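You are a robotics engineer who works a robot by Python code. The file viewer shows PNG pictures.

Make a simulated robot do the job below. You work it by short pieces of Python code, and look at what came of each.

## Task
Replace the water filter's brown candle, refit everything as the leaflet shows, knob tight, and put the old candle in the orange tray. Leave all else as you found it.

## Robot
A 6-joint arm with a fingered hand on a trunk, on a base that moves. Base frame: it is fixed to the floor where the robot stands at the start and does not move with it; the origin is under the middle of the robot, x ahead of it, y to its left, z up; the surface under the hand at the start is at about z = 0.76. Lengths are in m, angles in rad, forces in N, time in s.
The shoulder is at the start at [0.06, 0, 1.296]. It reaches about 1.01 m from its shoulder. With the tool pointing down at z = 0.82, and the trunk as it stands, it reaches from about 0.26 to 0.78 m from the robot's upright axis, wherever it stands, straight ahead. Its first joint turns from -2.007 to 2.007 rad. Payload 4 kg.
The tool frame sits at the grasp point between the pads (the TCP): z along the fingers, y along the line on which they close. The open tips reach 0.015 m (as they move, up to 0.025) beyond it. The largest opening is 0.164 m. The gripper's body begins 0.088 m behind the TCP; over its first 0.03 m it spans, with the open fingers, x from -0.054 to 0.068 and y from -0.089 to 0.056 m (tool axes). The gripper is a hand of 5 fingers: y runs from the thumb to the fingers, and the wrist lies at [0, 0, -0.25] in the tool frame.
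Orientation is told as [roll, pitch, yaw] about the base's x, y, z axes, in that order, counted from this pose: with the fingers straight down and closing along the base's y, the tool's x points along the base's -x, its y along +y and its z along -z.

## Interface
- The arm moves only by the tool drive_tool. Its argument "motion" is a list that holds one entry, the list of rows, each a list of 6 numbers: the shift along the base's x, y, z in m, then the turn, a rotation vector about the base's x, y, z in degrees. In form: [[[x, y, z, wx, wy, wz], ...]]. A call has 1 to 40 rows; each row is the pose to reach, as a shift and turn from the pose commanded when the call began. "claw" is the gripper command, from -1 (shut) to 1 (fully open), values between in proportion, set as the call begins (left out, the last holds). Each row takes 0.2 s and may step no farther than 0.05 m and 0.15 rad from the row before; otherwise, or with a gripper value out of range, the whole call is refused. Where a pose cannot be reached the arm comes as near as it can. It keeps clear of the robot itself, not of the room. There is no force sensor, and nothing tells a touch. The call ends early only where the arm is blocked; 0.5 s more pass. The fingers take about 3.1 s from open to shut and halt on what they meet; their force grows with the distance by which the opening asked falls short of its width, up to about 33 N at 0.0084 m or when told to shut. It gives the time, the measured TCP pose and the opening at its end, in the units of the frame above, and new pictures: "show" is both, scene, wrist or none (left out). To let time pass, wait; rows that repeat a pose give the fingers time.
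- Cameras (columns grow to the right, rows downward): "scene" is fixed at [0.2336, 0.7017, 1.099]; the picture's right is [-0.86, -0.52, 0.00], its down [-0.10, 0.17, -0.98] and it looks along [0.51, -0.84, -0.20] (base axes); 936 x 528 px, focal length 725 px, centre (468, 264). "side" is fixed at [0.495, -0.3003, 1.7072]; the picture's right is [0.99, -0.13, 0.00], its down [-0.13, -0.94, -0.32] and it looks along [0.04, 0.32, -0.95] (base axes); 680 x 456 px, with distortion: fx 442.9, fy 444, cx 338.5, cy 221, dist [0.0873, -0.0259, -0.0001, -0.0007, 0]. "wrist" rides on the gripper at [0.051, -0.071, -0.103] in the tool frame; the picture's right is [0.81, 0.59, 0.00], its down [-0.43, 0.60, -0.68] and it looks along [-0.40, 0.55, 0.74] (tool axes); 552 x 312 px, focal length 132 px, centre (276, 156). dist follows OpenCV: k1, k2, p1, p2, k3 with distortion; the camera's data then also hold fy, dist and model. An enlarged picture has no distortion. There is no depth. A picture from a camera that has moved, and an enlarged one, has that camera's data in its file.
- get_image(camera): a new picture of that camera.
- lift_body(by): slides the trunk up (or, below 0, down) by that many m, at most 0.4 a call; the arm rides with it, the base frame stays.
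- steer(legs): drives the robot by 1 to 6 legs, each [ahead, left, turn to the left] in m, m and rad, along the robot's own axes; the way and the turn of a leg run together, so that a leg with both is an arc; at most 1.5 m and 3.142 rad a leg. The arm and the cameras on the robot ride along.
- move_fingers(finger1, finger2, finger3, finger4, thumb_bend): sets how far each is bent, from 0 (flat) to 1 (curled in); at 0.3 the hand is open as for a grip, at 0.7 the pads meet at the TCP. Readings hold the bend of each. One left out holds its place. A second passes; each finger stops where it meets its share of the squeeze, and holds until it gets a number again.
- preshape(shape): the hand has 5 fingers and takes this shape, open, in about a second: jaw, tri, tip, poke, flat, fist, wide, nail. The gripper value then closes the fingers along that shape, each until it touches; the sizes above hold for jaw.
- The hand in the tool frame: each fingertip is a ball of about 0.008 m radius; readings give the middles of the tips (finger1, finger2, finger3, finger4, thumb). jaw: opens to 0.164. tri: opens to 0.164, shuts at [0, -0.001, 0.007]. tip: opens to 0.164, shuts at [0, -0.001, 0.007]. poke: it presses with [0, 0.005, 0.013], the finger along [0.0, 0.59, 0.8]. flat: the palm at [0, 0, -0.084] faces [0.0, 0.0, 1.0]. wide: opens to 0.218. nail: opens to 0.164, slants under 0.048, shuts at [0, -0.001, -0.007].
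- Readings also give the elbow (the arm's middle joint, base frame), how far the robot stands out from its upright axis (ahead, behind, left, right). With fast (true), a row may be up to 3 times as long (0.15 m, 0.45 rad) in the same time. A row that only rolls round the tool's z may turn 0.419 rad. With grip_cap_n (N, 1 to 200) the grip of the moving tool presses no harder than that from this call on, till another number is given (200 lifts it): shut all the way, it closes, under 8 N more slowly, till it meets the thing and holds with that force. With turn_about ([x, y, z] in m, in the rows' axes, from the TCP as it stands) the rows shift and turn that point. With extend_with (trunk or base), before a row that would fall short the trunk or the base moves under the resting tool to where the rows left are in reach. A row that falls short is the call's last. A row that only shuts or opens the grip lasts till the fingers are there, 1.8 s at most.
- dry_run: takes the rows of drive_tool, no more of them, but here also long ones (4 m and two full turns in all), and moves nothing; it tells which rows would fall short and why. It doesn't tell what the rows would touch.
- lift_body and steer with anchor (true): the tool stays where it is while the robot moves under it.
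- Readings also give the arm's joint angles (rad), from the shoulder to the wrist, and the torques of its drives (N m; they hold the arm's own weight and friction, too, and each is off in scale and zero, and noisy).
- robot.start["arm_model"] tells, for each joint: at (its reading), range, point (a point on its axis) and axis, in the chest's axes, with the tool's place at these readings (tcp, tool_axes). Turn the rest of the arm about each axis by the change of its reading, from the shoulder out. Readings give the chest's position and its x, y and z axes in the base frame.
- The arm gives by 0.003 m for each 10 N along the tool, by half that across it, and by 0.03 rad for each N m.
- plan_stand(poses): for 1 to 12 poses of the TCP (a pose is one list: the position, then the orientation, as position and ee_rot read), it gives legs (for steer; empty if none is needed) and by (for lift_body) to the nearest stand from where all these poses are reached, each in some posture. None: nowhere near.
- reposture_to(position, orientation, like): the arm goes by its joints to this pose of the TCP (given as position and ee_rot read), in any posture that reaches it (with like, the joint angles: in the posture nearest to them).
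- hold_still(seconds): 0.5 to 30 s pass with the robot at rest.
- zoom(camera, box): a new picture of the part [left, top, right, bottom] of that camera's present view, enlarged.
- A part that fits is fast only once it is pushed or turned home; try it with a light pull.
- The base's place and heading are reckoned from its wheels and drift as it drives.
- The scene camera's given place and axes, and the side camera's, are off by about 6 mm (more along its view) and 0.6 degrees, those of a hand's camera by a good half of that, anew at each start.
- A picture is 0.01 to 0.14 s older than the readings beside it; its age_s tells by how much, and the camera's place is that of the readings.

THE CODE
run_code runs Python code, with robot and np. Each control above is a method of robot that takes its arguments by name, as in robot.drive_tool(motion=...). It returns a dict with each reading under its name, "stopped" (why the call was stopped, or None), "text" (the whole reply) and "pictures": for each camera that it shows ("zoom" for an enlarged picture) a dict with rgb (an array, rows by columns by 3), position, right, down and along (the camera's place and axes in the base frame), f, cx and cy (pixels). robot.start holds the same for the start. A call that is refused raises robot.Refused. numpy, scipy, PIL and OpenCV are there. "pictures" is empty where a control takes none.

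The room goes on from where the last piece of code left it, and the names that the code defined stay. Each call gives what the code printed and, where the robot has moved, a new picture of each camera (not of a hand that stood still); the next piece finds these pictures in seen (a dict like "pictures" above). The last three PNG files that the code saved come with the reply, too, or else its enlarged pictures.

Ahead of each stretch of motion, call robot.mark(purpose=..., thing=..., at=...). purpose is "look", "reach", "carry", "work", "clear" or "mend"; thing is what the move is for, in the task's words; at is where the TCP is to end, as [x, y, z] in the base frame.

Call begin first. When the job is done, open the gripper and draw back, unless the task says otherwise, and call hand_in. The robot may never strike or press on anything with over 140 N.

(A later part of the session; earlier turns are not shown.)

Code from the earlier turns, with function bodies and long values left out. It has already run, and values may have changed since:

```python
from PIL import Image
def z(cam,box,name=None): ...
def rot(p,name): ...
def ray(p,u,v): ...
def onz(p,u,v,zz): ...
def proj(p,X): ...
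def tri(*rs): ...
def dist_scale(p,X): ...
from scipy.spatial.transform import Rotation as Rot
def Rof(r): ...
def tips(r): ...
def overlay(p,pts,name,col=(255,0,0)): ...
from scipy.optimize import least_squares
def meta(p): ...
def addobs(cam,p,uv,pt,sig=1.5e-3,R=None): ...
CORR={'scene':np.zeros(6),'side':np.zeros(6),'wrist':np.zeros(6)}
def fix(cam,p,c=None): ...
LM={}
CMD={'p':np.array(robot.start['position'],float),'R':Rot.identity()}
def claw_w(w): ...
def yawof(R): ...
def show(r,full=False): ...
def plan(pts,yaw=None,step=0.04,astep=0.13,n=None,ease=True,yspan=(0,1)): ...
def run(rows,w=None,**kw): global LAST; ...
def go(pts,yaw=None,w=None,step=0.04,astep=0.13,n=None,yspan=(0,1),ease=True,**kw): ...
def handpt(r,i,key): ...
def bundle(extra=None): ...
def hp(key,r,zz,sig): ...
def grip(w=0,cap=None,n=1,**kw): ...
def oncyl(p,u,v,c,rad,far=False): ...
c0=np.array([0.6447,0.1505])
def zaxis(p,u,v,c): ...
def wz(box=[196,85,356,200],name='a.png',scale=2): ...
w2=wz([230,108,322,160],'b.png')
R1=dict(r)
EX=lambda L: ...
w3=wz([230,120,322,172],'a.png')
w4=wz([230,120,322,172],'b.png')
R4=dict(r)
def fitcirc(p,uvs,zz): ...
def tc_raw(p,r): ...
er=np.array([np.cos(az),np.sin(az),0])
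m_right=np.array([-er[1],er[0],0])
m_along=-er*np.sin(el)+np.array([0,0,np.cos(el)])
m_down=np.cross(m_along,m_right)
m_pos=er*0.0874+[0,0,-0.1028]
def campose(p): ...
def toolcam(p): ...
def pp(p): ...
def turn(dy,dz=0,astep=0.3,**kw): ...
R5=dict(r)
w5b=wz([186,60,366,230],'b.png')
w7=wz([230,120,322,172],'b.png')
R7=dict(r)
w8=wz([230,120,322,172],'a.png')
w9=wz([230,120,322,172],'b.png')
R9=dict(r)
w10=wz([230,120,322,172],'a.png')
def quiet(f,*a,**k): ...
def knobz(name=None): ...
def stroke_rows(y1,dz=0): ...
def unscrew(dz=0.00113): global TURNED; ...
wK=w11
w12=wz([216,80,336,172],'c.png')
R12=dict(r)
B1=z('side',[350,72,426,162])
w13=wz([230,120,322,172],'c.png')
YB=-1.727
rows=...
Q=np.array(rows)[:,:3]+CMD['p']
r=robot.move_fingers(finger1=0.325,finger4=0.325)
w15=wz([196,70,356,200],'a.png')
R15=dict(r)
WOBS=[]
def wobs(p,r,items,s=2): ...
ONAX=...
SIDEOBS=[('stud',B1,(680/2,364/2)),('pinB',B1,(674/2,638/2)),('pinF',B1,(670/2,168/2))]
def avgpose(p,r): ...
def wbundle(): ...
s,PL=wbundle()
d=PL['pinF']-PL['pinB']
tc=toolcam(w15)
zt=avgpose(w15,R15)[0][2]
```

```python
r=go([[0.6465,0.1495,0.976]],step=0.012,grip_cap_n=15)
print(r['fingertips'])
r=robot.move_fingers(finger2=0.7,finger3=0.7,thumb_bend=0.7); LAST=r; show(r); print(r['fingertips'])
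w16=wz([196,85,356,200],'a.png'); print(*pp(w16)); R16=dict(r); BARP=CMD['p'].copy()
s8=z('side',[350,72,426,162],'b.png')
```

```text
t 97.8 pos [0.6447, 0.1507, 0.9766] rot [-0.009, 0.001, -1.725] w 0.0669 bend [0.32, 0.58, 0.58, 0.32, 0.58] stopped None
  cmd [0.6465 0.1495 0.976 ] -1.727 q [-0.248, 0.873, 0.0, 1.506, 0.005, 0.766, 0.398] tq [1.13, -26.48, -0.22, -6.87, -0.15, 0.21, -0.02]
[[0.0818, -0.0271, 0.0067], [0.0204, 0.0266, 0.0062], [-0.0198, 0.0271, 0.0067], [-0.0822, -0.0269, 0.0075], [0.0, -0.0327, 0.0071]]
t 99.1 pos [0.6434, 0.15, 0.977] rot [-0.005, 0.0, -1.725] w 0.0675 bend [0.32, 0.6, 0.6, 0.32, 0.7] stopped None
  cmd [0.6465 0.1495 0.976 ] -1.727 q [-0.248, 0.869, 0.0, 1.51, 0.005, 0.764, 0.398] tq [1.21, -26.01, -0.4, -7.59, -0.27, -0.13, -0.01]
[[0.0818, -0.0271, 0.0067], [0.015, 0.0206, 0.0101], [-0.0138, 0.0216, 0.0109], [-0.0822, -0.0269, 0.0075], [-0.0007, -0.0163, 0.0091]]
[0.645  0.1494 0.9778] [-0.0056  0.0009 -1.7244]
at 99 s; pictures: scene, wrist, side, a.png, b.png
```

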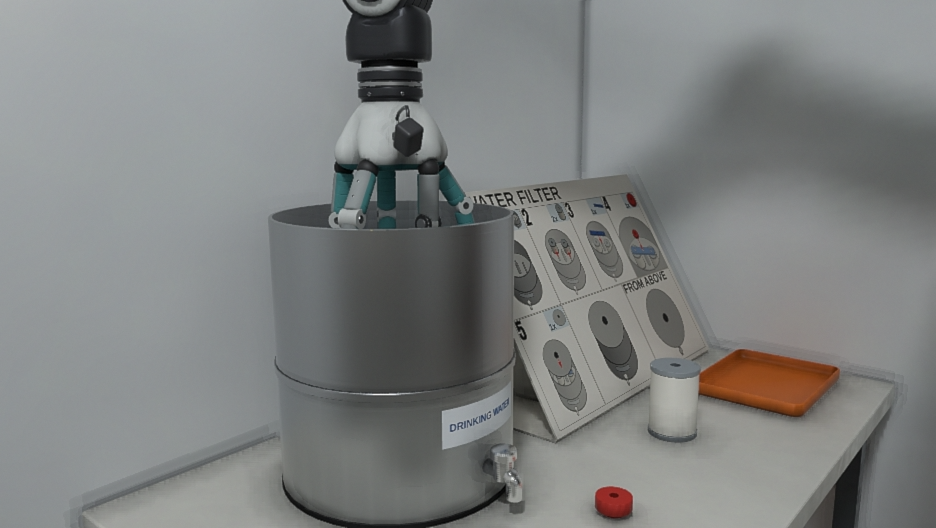

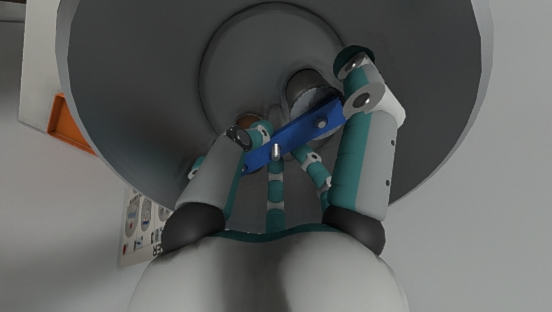

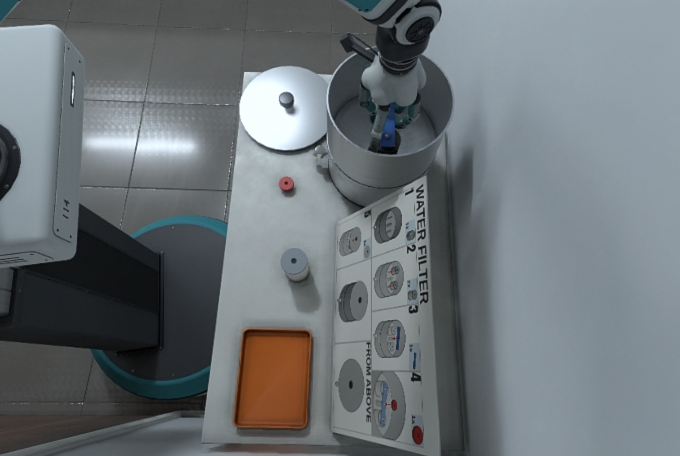

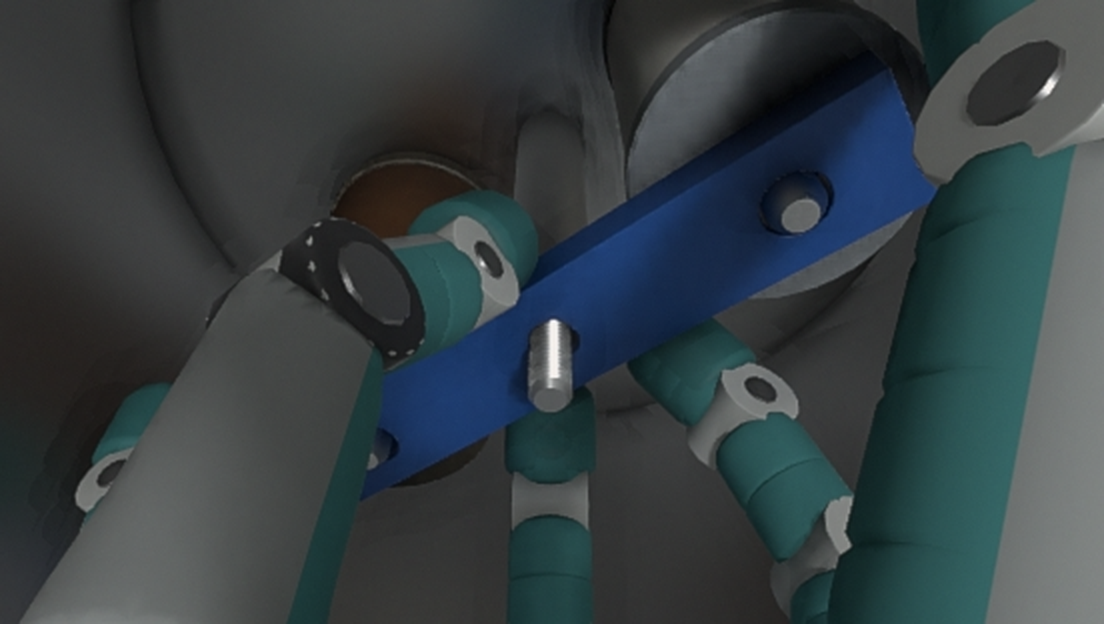

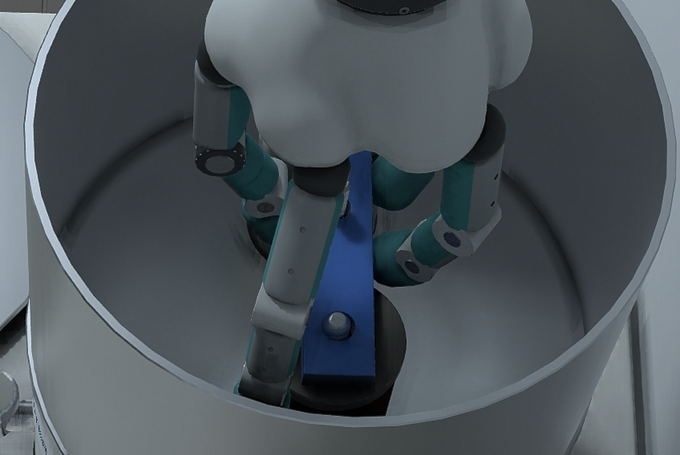

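```python
robot.mark(purpose='carry',thing='blue bar',at=[0.338,-0.233,0.785])
r=run([[0,0,dz,0,0,0] for dz in [0.003,0.007,0.012,0.018,0.025,0.034,0.046,0.062,0.078,0.088]])
print(r['fingertips'])
w17=wz([196,85,356,200],'a.png'); print(*pp(w17)); R17=dict(r)
sc=z('scene',[310,120,480,215],'b.png')
tr=z('side',[225,315,325,440],'c.png')
```

```text
t 102.0 pos [0.6437, 0.1503, 1.0649] rot [-0.005, 0.0, -1.725] w 0.069 bend [0.32, 0.57, 0.57, 0.32, 0.7] stopped None
  cmd [0.6465 0.1495 1.064 ] -1.727 q [-0.248, 0.717, 0.0, 1.524, 0.005, 0.904, 0.4] tq [0.71, -25.07, -0.25, -8.0, -0.15, 0.27, -0.01]
[[0.0818, -0.0271, 0.0067], [0.0155, 0.0269, 0.0129], [-0.0161, 0.0256, 0.014], [-0.0822, -0.0269, 0.0075], [0.0004, -0.0087, 0.0084]]
[0.6459 0.1501 1.0641] [-0.0055  0.0003 -1.7245]
at 102 s; pictures: scene, wrist, side, a.png, b.png, c.png
```

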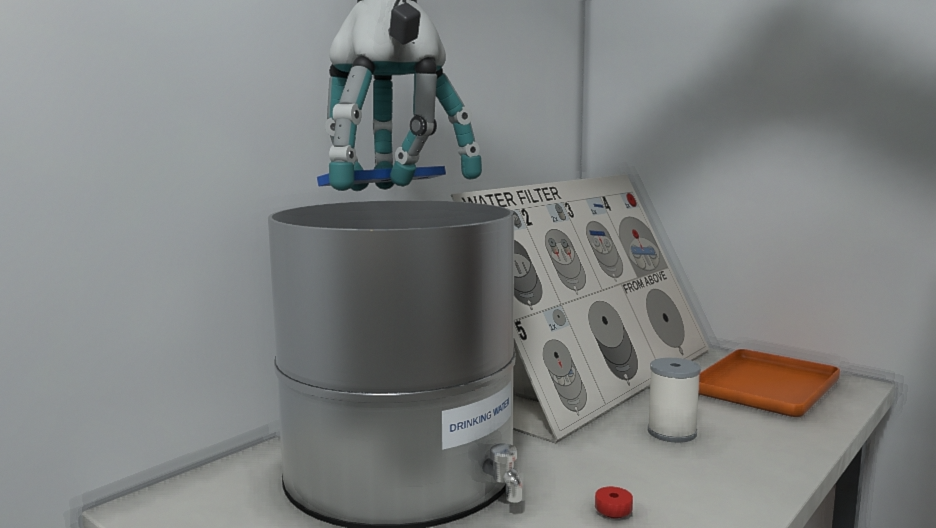

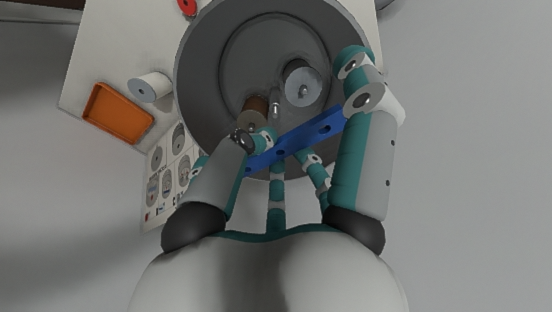

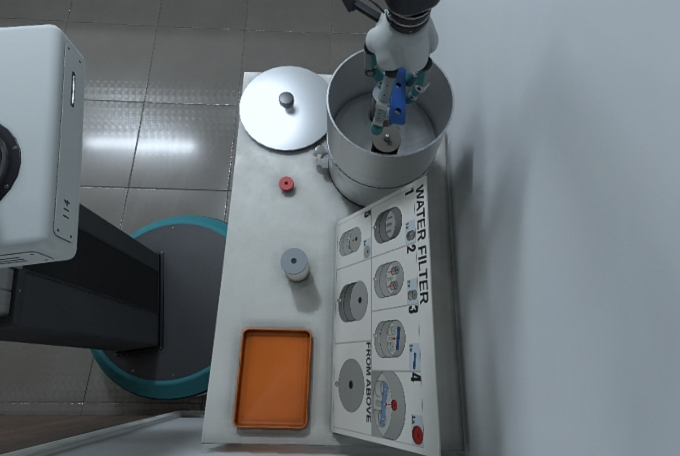

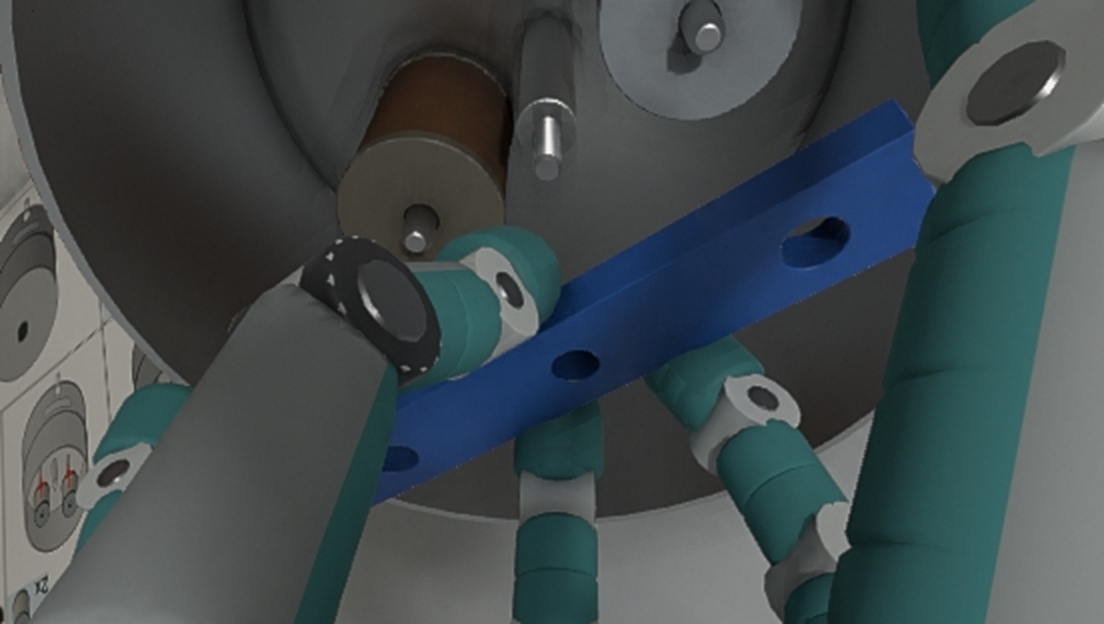

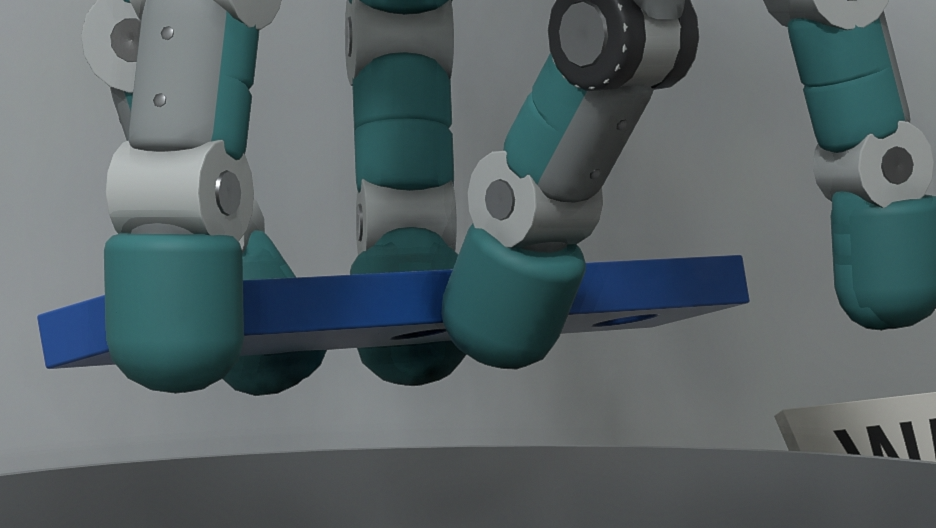

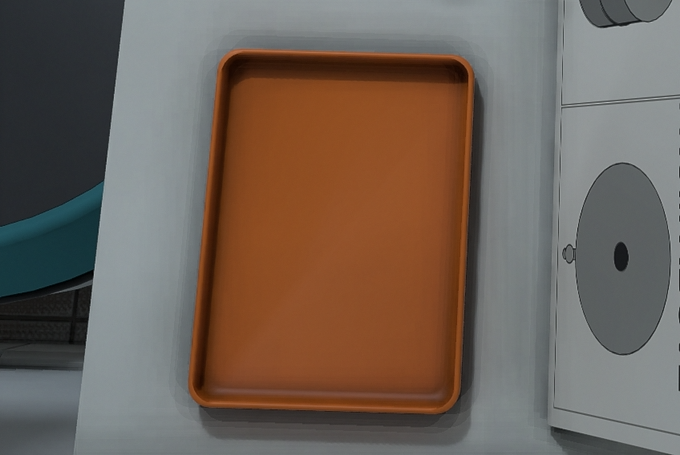

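```python
tc=toolcam(w17)
rs=[ray(tc,u/2,v/2) for u,v in [(816,242),(575,365),(398,459)]]
def f(t):
    X=[o+d*tt for (o,d),tt in zip(rs,t)]
    return np.r_[(X[0]+X[2]-2*X[1]),np.linalg.norm(X[0]-X[2])-0.1]
s=least_squares(f,[0.11,0.13,0.16],x_scale=1e-3); print([o+d*tt for (o,d),tt in zip(rs,s.x)],s.fun)
ts=z('scene',[690,340,850,425],'a.png')
pt=fix('side',tr)
for zz in [0.772,0.776,0.78]:
    print(zz,[onz(pt,u,v,zz)[:2] for u,v in [(219.5,48.5),(475,56.5),(459,414),(187,406)]])
print('rim thick',np.linalg.norm(onz(pt,340,52,.776)-onz(pt,340,58,.776)))
```

```text
[array([0.0502, 0.0094, 0.0005]), array([0.0002, 0.0095, 0.0027]), array([-0.0497,  0.0101,  0.0044])] [-0.      0.0006 -0.0004 -0.    ]
0.772 [array([ 0.3109, -0.1879]), array([ 0.4501, -0.2104]), array([ 0.4221, -0.3881]), array([ 0.2832, -0.3662])]
0.776 [array([ 0.3117, -0.1884]), array([ 0.4503, -0.2107]), array([ 0.4224, -0.3877]), array([ 0.2841, -0.3659])]
0.78 [array([ 0.3125, -0.1888]), array([ 0.4505, -0.2111]), array([ 0.4227, -0.3874]), array([ 0.285 , -0.3656])]
rim thick 0.003213597460075702
at 102 s; pictures: a.png
```

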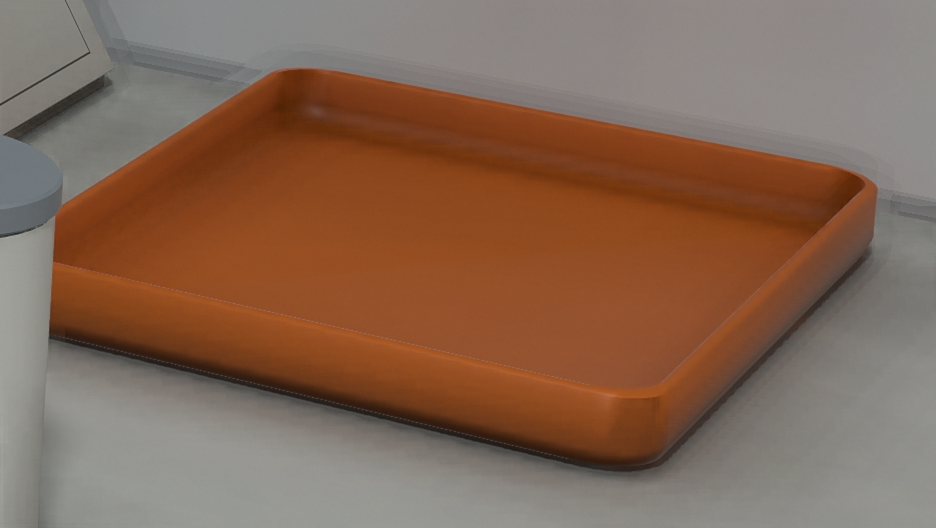

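```python
ps=fix('scene',ts)
E=onz(ps,622,470,0.7605); print('bottom',E,'top',zaxis(ps,626,398,E))
X,e=tri(ray(ps,630,392),ray(pt,226,55)); print('corner top tri',X,e)
X,e=tri(ray(ps,868,178),ray(pt,194,400)); print('corner2 top tri',X,e)
# bar roll from the scene zoom: near-side corners
pc=fix('scene',sc); P,Rh=avgpose(w17,R17)
def barpts(x):
    Rb=Rot.from_rotvec(x[3:]).as_matrix(); return lambda q:x[:3]+Rb@np.array(q)
def f(x):
    g=barpts(x); r=[]
    for q,uv in [((0.05,0,0),(816,242)),((0,0,0),(575,365)),((-0.05,0,0),(398,459)),((0.0695,-0.013,0.008),(893,99)),((0.0695,-0.013,0),(915,133))]:
        r+=list((proj(tc,g(q))[0]-np.array(uv)/2)/1.0)
    return np.array(r)
s=least_squares(f,[0,0.0095,0.003,0,0,0],x_scale=1e-3); print(s.x,s.fun.round(1)); g=barpts(s.x)
for q in [(0.05,0.013,0.008),(-0.05,0.013,0.008),(0.05,-0.013,0.008),(-0.05,-0.013,0.008)]: print(q,g(q))
print(proj(pc,[P+Rh@g(q) for q in [(-0.0695,-0.013,0),(-0.0695,-0.013,0.008),(0.0695,0.013,0),(0.0695,0.013,0.008)]]))
```

```text
bottom [ 0.3176 -0.1939  0.7605] top [ 0.318  -0.1939  0.7758]
corner top tri [ 0.3163 -0.1924  0.778 ] [0.0009130100180365528, 0.0009130100180366172]
corner2 top tri [ 0.2878 -0.3635  0.7772] [0.00028640073366441754, 0.0002864007336644642]
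[-0.0001  0.0104  0.0035  0.3112  0.0258  0.0004] [-0.8  0.2  0.7  0.4 -0.2 -0.3  0.1 -0.1  0.2 -0.2]
(0.05, 0.013, 0.008) [0.0502 0.0205 0.0138]
(-0.05, 0.013, 0.008) [-0.0498  0.0201  0.0164]
(0.05, -0.013, 0.008) [ 0.0501 -0.0042  0.0059]
(-0.05, -0.013, 0.008) [-0.0499 -0.0046  0.0084]
[[737.3008 246.5901]
 [747.1532 289.0777]
 [ 42.2529 307.8184]
 [ 53.1421 356.1663]]
at 102 s; pictures: none, as the robot has not moved
```

```python
dg=np.array([0.5855,-0.810]); TC=np.array([0.312,-0.1885]); YT=float(np.arctan2(-dg[0],dg[1]))
B=TC+0.0425*dg; print(B,YT)
robot.mark(purpose='carry',thing='blue bar',at=[float(B[0]),float(B[1]),0.79])
rows=plan([[0.59,0.10,1.078],[0.47,-0.02,1.055],[0.365,-0.18,0.94],[B[0],B[1],0.85],[B[0],B[1],0.808]],yaw=YT,astep=0.1,yspan=(0.1,0.85),step=0.04)
Q=np.array(rows)[:,:3]+CMD['p']; print(np.c_[Q,np.linalg.norm(Q[:,:2]-c0,axis=1),np.array(rows)[:,5]][::2])
e=np.array(rows[-1]); rows+= [list(e+[0,0,dz,0,0,0]) for dz in [-0.008,-0.013,-0.016,-0.018]]
d=robot.dry_run(motion=[rows]); print(d['text']); assert 'every row' in d['text']
r=run(rows); print(r['fingertips'])
w18=wz([196,85,356,200],'a.png'); print(*pp(w18))
ts2=z('scene',[690,340,850,425],'b.png')
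B2=z('side',[350,72,426,162]); Image.fromarray(B2['rgb']).resize((1360,910),Image.LANCZOS).save('c.png')
```

```text
[ 0.3369 -0.2229] -2.515702052685149
[[  0.6323   0.1375   1.0692   0.018   -0.    ]
 [  0.5963   0.1058   1.0777   0.0659  -0.5927]
 [  0.5518   0.0646   1.0752   0.1265  -6.496 ]
 [  0.502    0.0161   1.0651   0.196  -13.2126]
 [  0.4571  -0.0367   1.0492   0.265  -20.4173]
 [  0.4175  -0.0952   1.0175   0.3347 -27.7846]
 [  0.3841  -0.1495   0.9738   0.3974 -34.9893]
 [  0.3588  -0.1894   0.9274   0.4441 -41.706 ]
 [  0.3396  -0.2187   0.8743   0.479  -45.1893]
 [  0.3369  -0.2229   0.8275   0.4839 -45.1893]]
every row is in reach
fingertips at the last pose, as now bent (base frame): [[0.386, -0.152, 0.784], [0.364, -0.235, 0.778], [0.338, -0.253, 0.777], [0.253, -0.248, 0.784], [0.33, -0.215, 0.783]]
t 107.1 pos [0.3355, -0.2238, 0.7919] rot [-0.001, -0.002, -2.517] w 0.069 bend [0.32, 0.57, 0.57, 0.32, 0.7] stopped None
  cmd [ 0.3369 -0.2229  0.79  ] -2.516 q [0.684, 1.019, 0.0, 2.135, 0.028, -0.012, 0.237] tq [0.46, -19.9, -0.28, 0.26, -0.19, 0.34, -0.03]
[[0.0818, -0.0271, 0.0067], [0.0155, 0.0269, 0.0129], [-0.0161, 0.0256, 0.014], [-0.0822, -0.0269, 0.0075], [-0.0002, -0.0091, 0.0074]]
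[ 0.3374 -0.2251  0.792 ] [-0.0014 -0.002  -2.518 ]
at 107 s; pictures: scene, wrist, side, a.png, b.png, c.png
```

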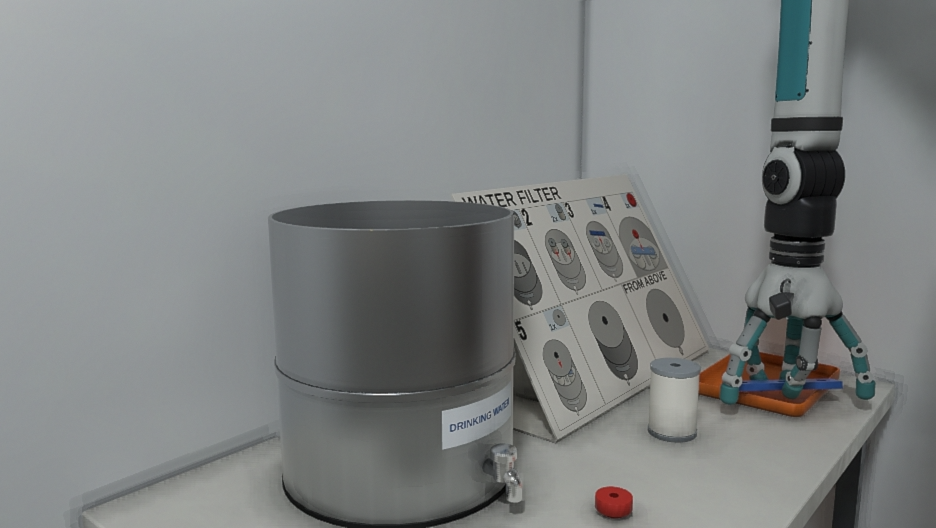

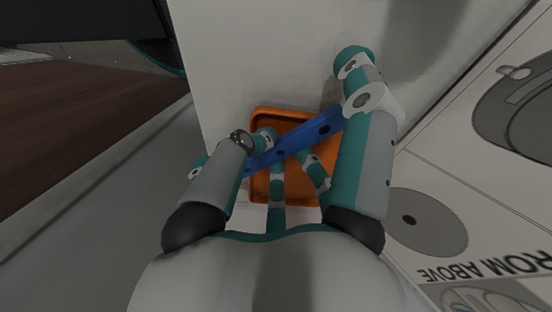

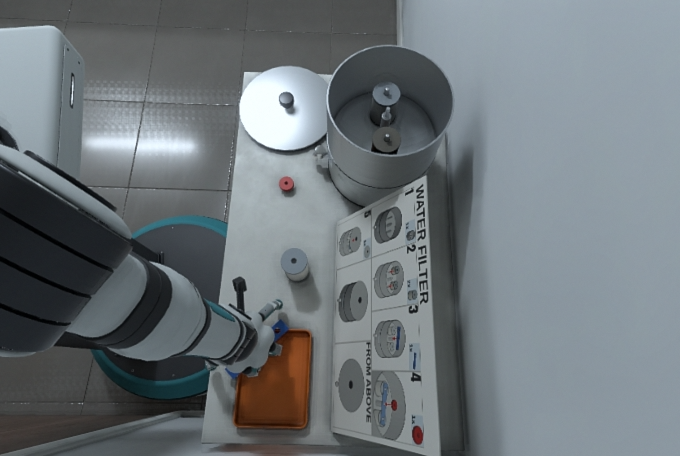

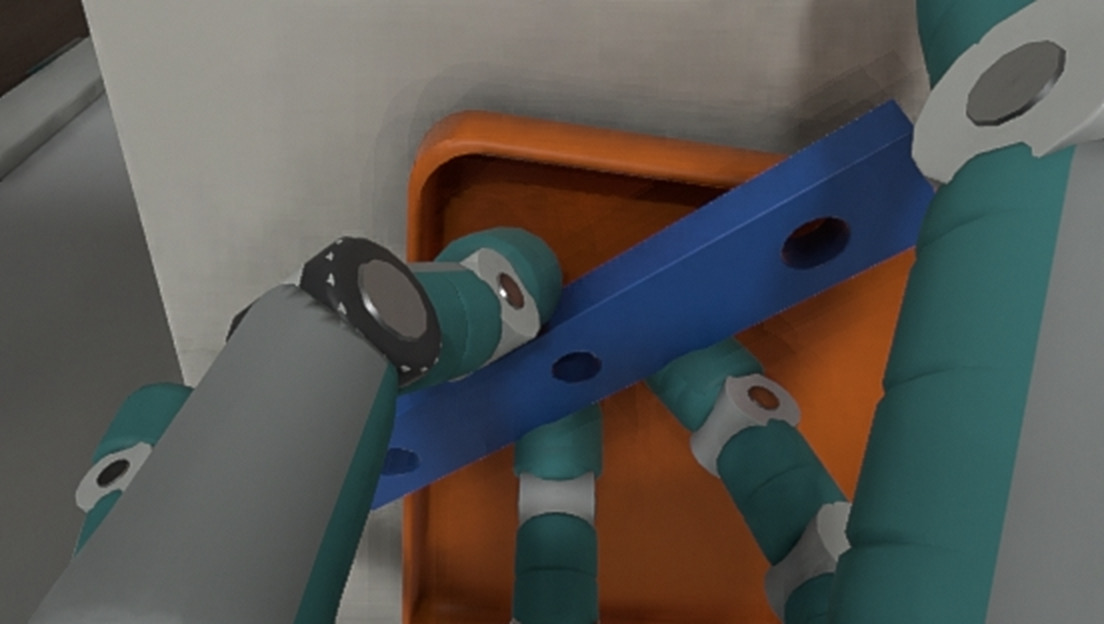

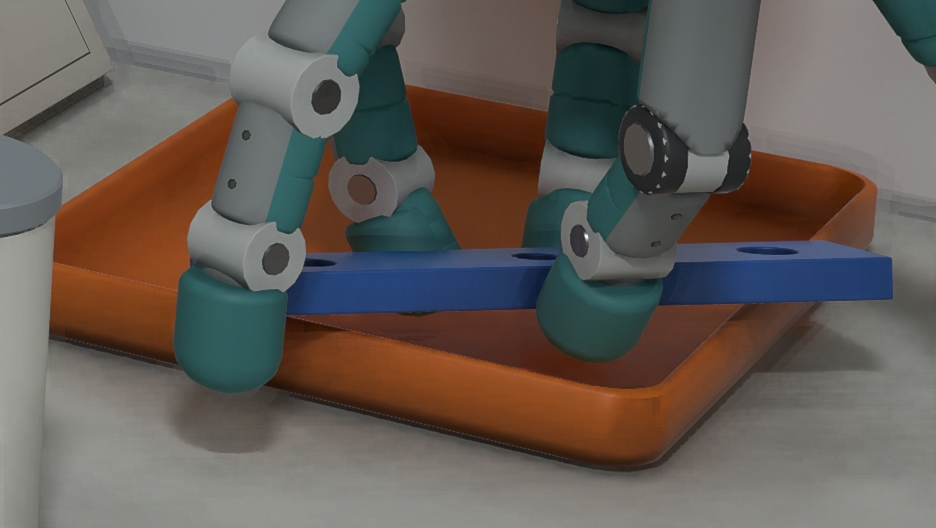

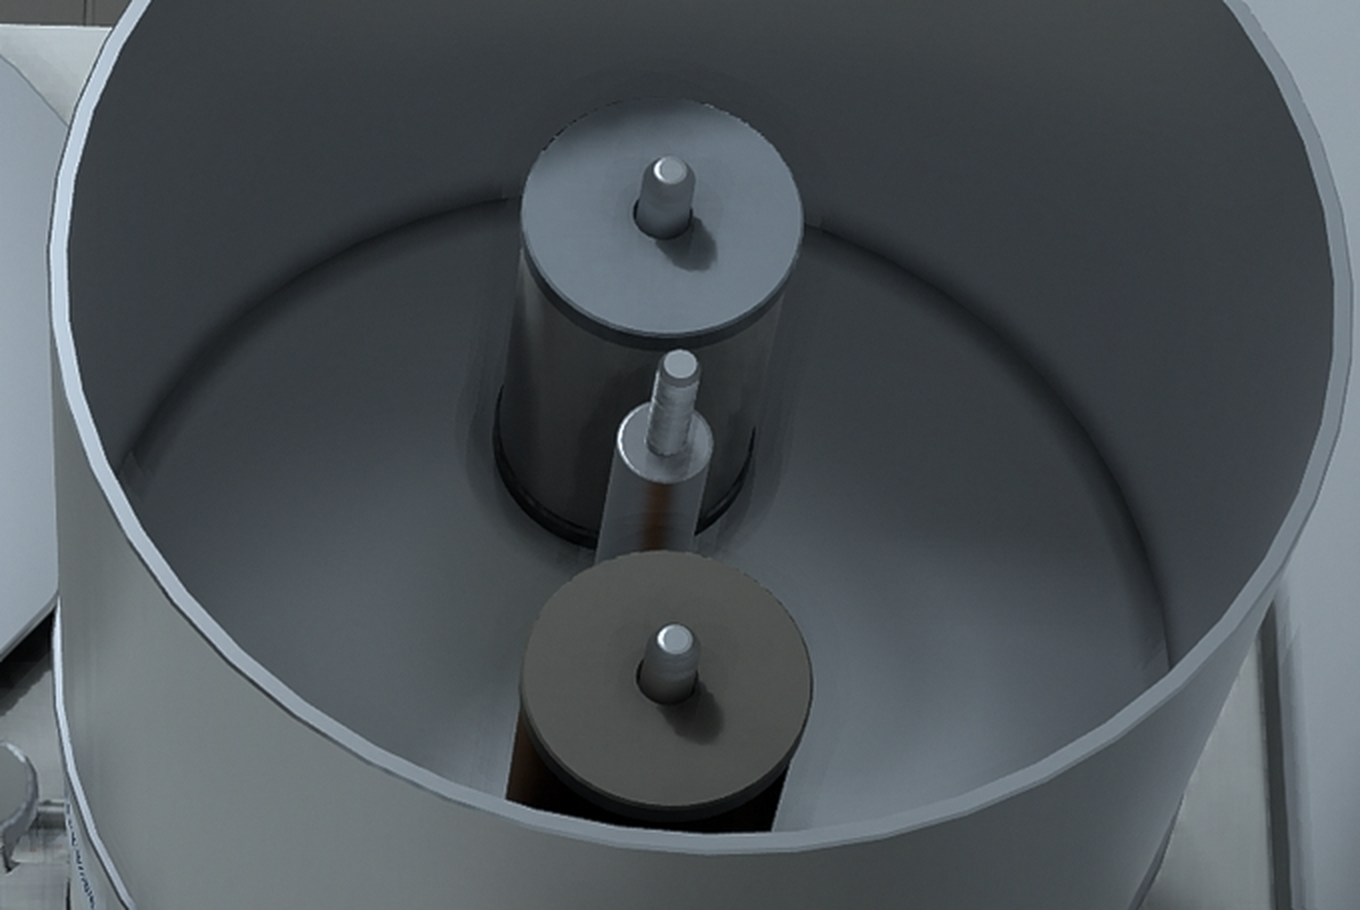

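```python
robot.mark(purpose='clear',thing='blue bar',at=[float(B[0]),float(B[1]),0.83])
r=robot.move_fingers(finger2=0.525,finger3=0.525,thumb_bend=0.64); LAST=r; show(r); print(r['fingertips'])
w19=wz([196,85,356,200],'a.png'); print(*pp(w19)); R19=dict(r); BART=CMD['p'].copy()
ts2=z('scene',[690,340,850,425],'b.png')
```

```text
t 109.0 pos [0.3355, -0.2234, 0.7913] rot [-0.003, -0.002, -2.517] w 0.0671 bend [0.32, 0.5, 0.49, 0.32, 0.64] stopped None
  cmd [ 0.3369 -0.2229  0.79  ] -2.516 q [0.681, 1.025, 0.0, 2.133, 0.021, -0.014, 0.246] tq [0.75, -20.89, -0.3, -0.65, -0.21, 0.26, 0.0]
[[0.0818, -0.0271, 0.0067], [0.0296, 0.0405, 0.009], [-0.0293, 0.04, 0.0101], [-0.0822, -0.0269, 0.0075], [-0.0002, -0.0212, 0.0073]]
[ 0.3361 -0.2231  0.7915] [-0.0043 -0.0011 -2.5178]
at 109 s; pictures: scene, wrist, side, a.png, b.png
```

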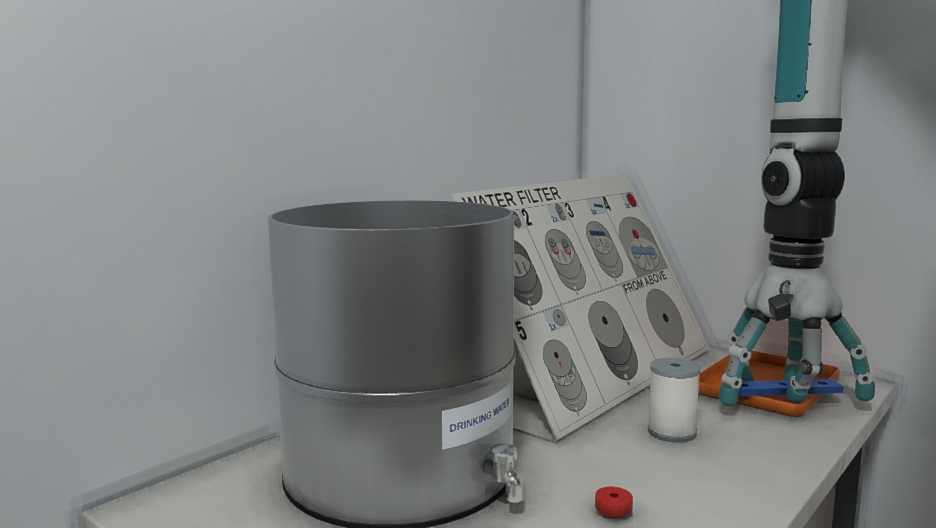

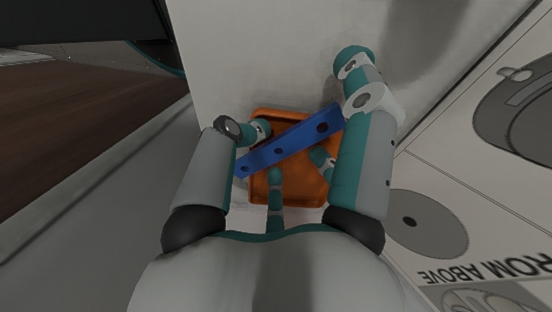

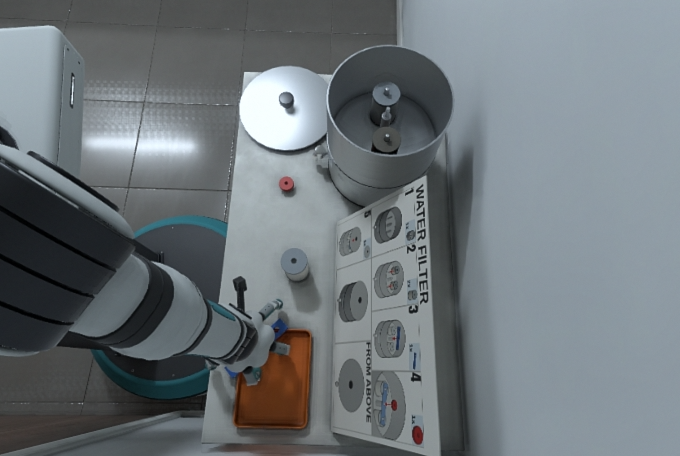

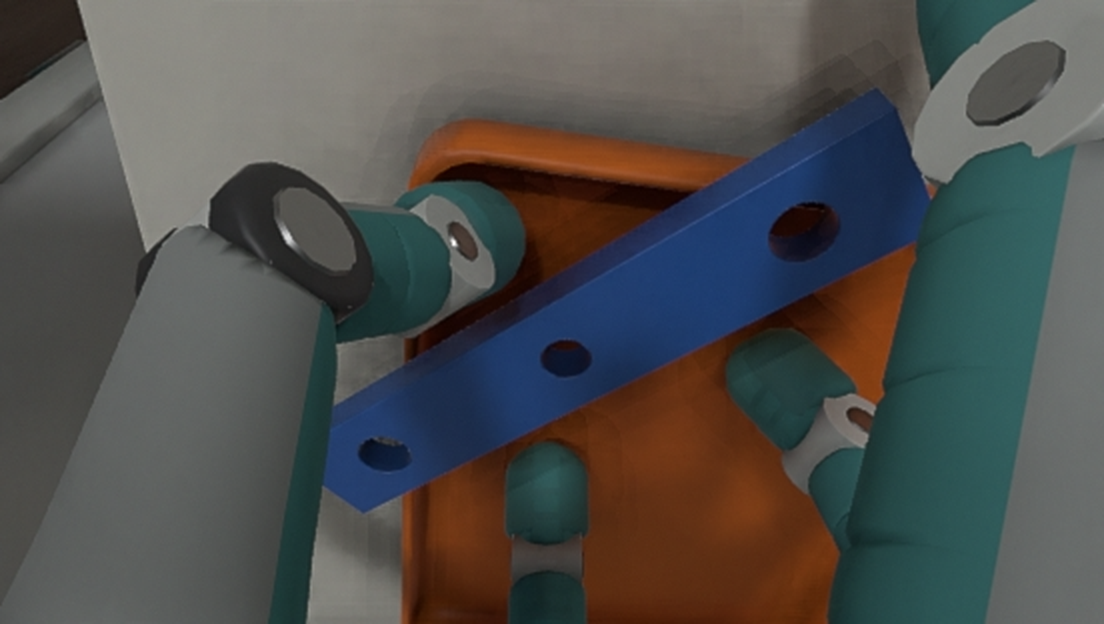

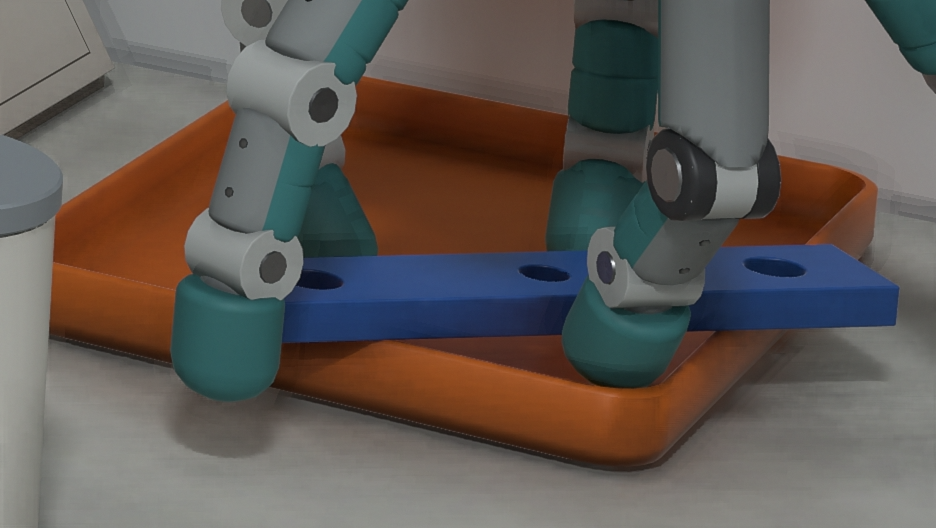

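```python
r=run([[0,0,dz,0,0,0] for dz in [0.006,0.018,0.036,0.055]])
PB=np.array([0.6387,0.1001]); YC=-0.156
robot.mark(purpose='reach',thing='brown candle',at=[float(PB[0]),float(PB[1]),0.958])
r=robot.move_fingers(finger1=0.54,finger2=0.54,finger3=0.54,finger4=0.54,thumb_bend=0.0); LAST=r; show(r); print(r['fingertips'])
rows=plan([[0.35,-0.20,0.93],[0.44,-0.08,1.05],[0.57,0.05,1.09],[PB[0],PB[1],1.065]],yaw=YC,astep=0.148,yspan=(0.0,0.95),step=0.04,ease=False)
Q=np.array(rows)[:,:3]+CMD['p']; print(np.c_[Q,np.linalg.norm(Q[:,:2]-c0,axis=1),np.array(rows)[:,5]][::2])
d=robot.dry_run(motion=[rows]); print(d['text']); assert 'every row' in d['text']
a=z('scene',[700,240,890,420],'a.png')
```

```text
t 110.3 pos [0.3339, -0.222, 0.8467] rot [0.0, 0.002, -2.519] w 0.0671 bend [0.32, 0.52, 0.52, 0.32, 0.64] stopped None
  cmd [ 0.3369 -0.2229  0.845 ] -2.516 q [0.684, 0.855, 0.0, 2.231, 0.04, 0.056, 0.223] tq [0.73, -19.56, -0.49, -1.62, -0.27, 0.36, 0.01]
t 111.6 pos [0.3341, -0.2221, 0.8464] rot [-0.002, 0.002, -2.519] w 0.058 bend [0.46, 0.54, 0.54, 0.46, 0.51] stopped None
  cmd [ 0.3369 -0.2229  0.845 ] -2.516 q [0.684, 0.857, 0.0, 2.229, 0.038, 0.058, 0.225] tq [0.95, -19.77, -0.4, -1.01, -0.15, 0.29, -0.01]
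[[0.052, -0.0169, 0.0121], [0.0242, 0.0335, 0.0065], [-0.0244, 0.0329, 0.0077], [-0.0522, -0.0175, 0.0118], [-0.0002, -0.0684, 0.012]]
[[  0.3399  -0.2167   0.8791   0.4772   8.3716]
 [  0.3522  -0.1965   0.9373   0.4538  25.1147]
 [  0.3764  -0.1614   0.9866   0.4114  41.8579]
 [  0.4108  -0.1158   1.0279   0.3544  58.601 ]
 [  0.4482  -0.0705   1.0545   0.2957  75.3442]
 [  0.4908  -0.0242   1.0739   0.2328  92.0873]
 [  0.5384   0.0222   1.0871   0.1666 108.8305]
 [  0.5872   0.0638   1.0878   0.104  125.5737]
 [  0.6387   0.1001   1.065    0.0508 135.201 ]]
every row is in reach
fingertips at the last pose, as now bent (base frame): [[0.583, 0.092, 1.054], [0.619, 0.137, 1.059], [0.666, 0.13, 1.059], [0.686, 0.076, 1.054], [0.627, 0.034, 1.054]]
at 112 s; pictures: scene, wrist, side, a.png
```

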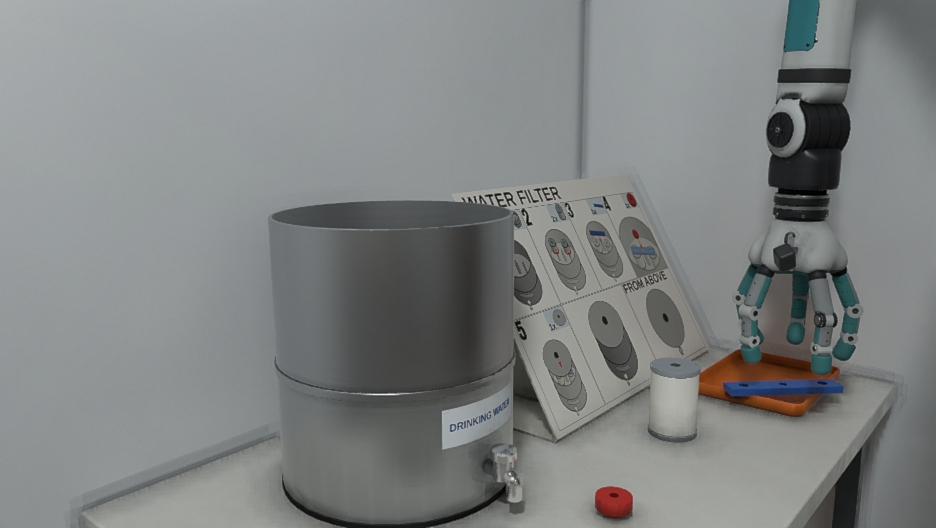

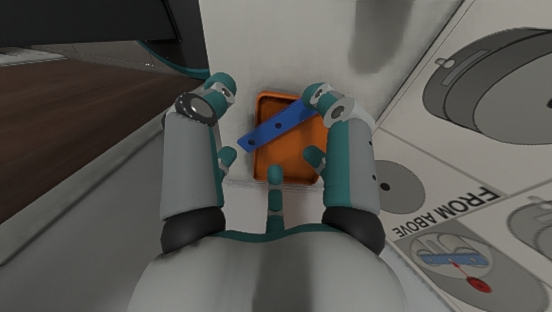

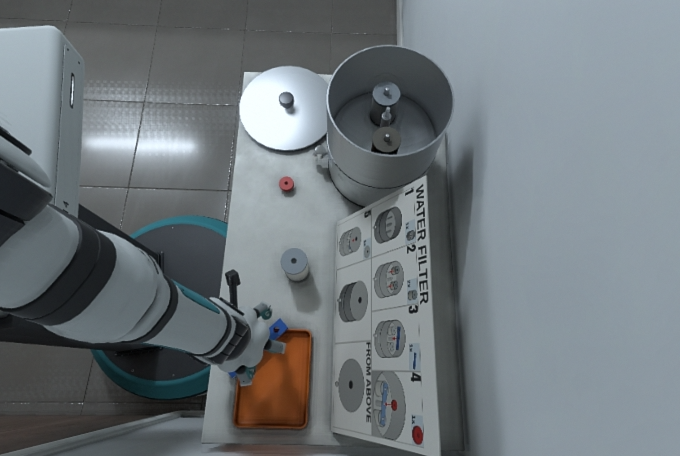

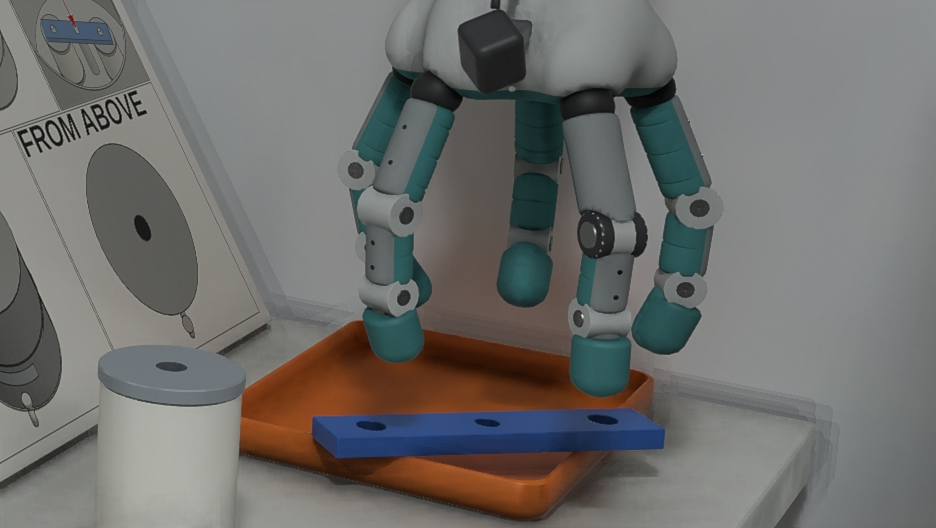

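```python
r=run(rows); print(r['fingertips']); R20=dict(r)
w20=wz([196,70,356,200],'a.png'); print(*pp(w20))
a=z('scene',[310,40,540,240],'b.png')
b=z('side',[340,70,440,175],'c.png')
```

```text
t 115.5 pos [0.6391, 0.102, 1.0657] rot [-0.008, 0.002, -0.157] w 0.1066 bend [0.54, 0.54, 0.54, 0.54, 0.08] stopped None
  cmd [0.6387 0.1001 1.065 ] -0.156 q [-0.175, 0.674, 0.0, 1.593, -0.005, 0.874, -1.236] tq [1.4, -24.51, -0.16, -7.6, -0.13, 0.22, -0.01]
[[0.039, -0.0125, 0.0069], [0.0242, 0.0335, 0.0065], [-0.0244, 0.0329, 0.0077], [-0.0393, -0.0127, 0.0072], [-0.0001, -0.1245, -0.0183]]
[0.6393 0.101  1.0662] [-0.0073  0.0022 -0.1566]
at 115 s; pictures: scene, wrist, side, a.png, b.png, c.png
```

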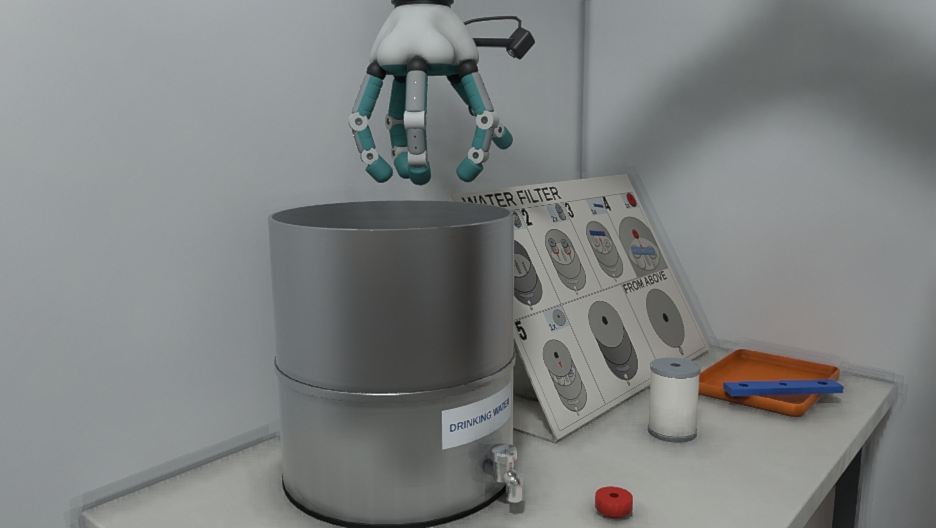

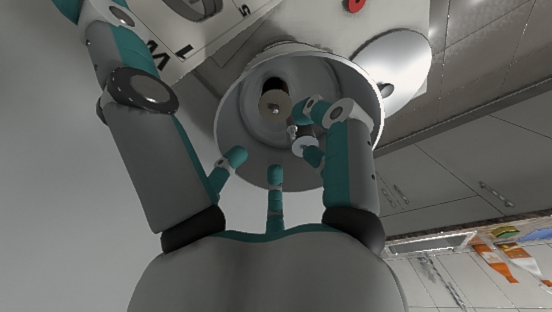

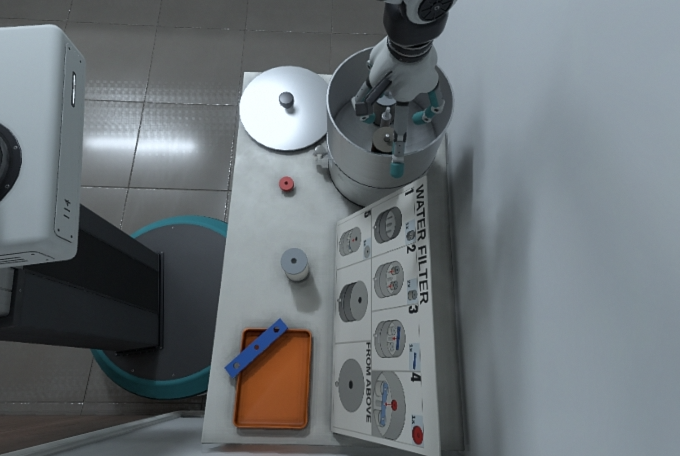

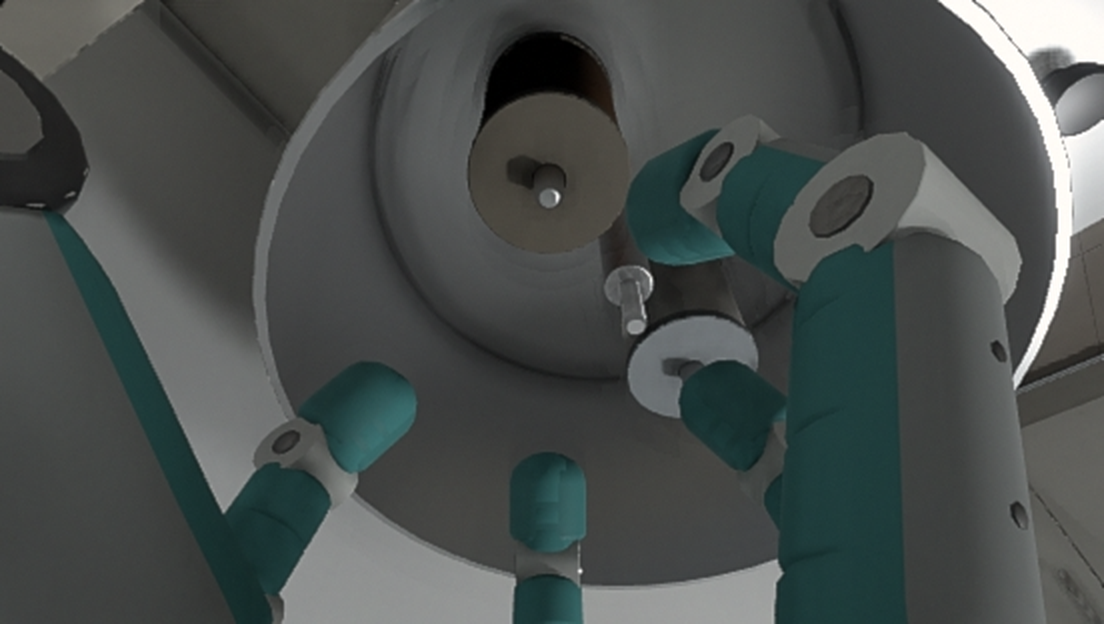

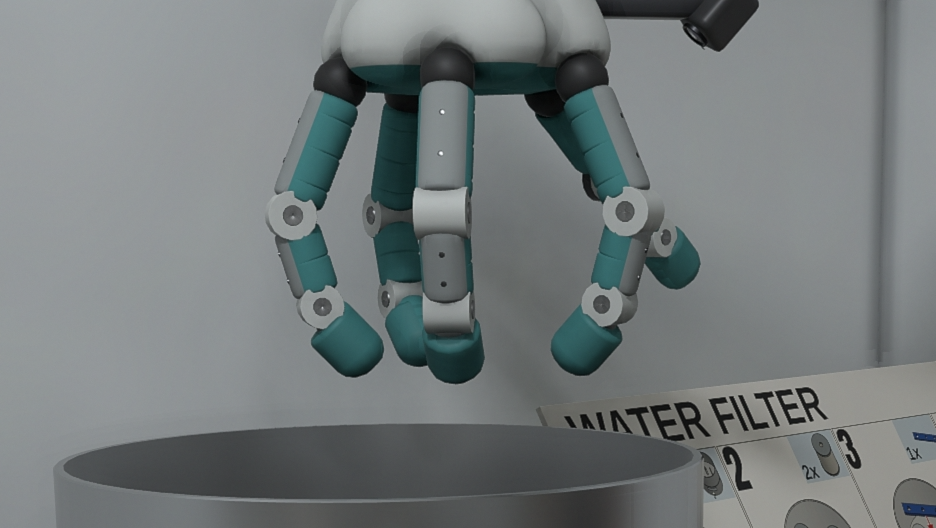

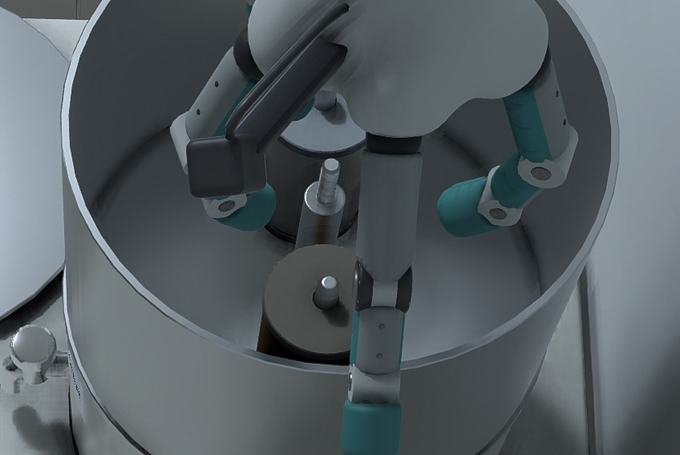

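```python
robot.mark(purpose='mend',thing='brown candle',at=[float(PB[0]),float(PB[1]),0.958])
r=robot.preshape(shape='flat'); LAST=r; show(r); print(r['fingertips'],r['shape'])
a=z('scene',[310,40,540,240],'b.png')
```

```text
t 116.4 pos [0.6388, 0.1017, 1.066] rot [-0.002, 0.0, -0.156] w 0.0002 bend [0.57, 0.57, 0.57, 0.57, 0.75] stopped None
  cmd [0.6387 0.1001 1.065 ] -0.156 q [-0.173, 0.674, 0.0, 1.595, -0.003, 0.871, -1.239] tq [0.68, -24.45, -0.33, -7.82, -0.15, 0.31, 0.02]
[[0.0282, -0.0045, 0.0163], [0.0155, 0.023, 0.0162], [-0.0138, 0.024, 0.0164], [-0.0286, -0.0037, 0.0167], [0.0007, 0.0204, -0.0048]] flat
at 116 s; pictures: scene, wrist, side, b.png
```

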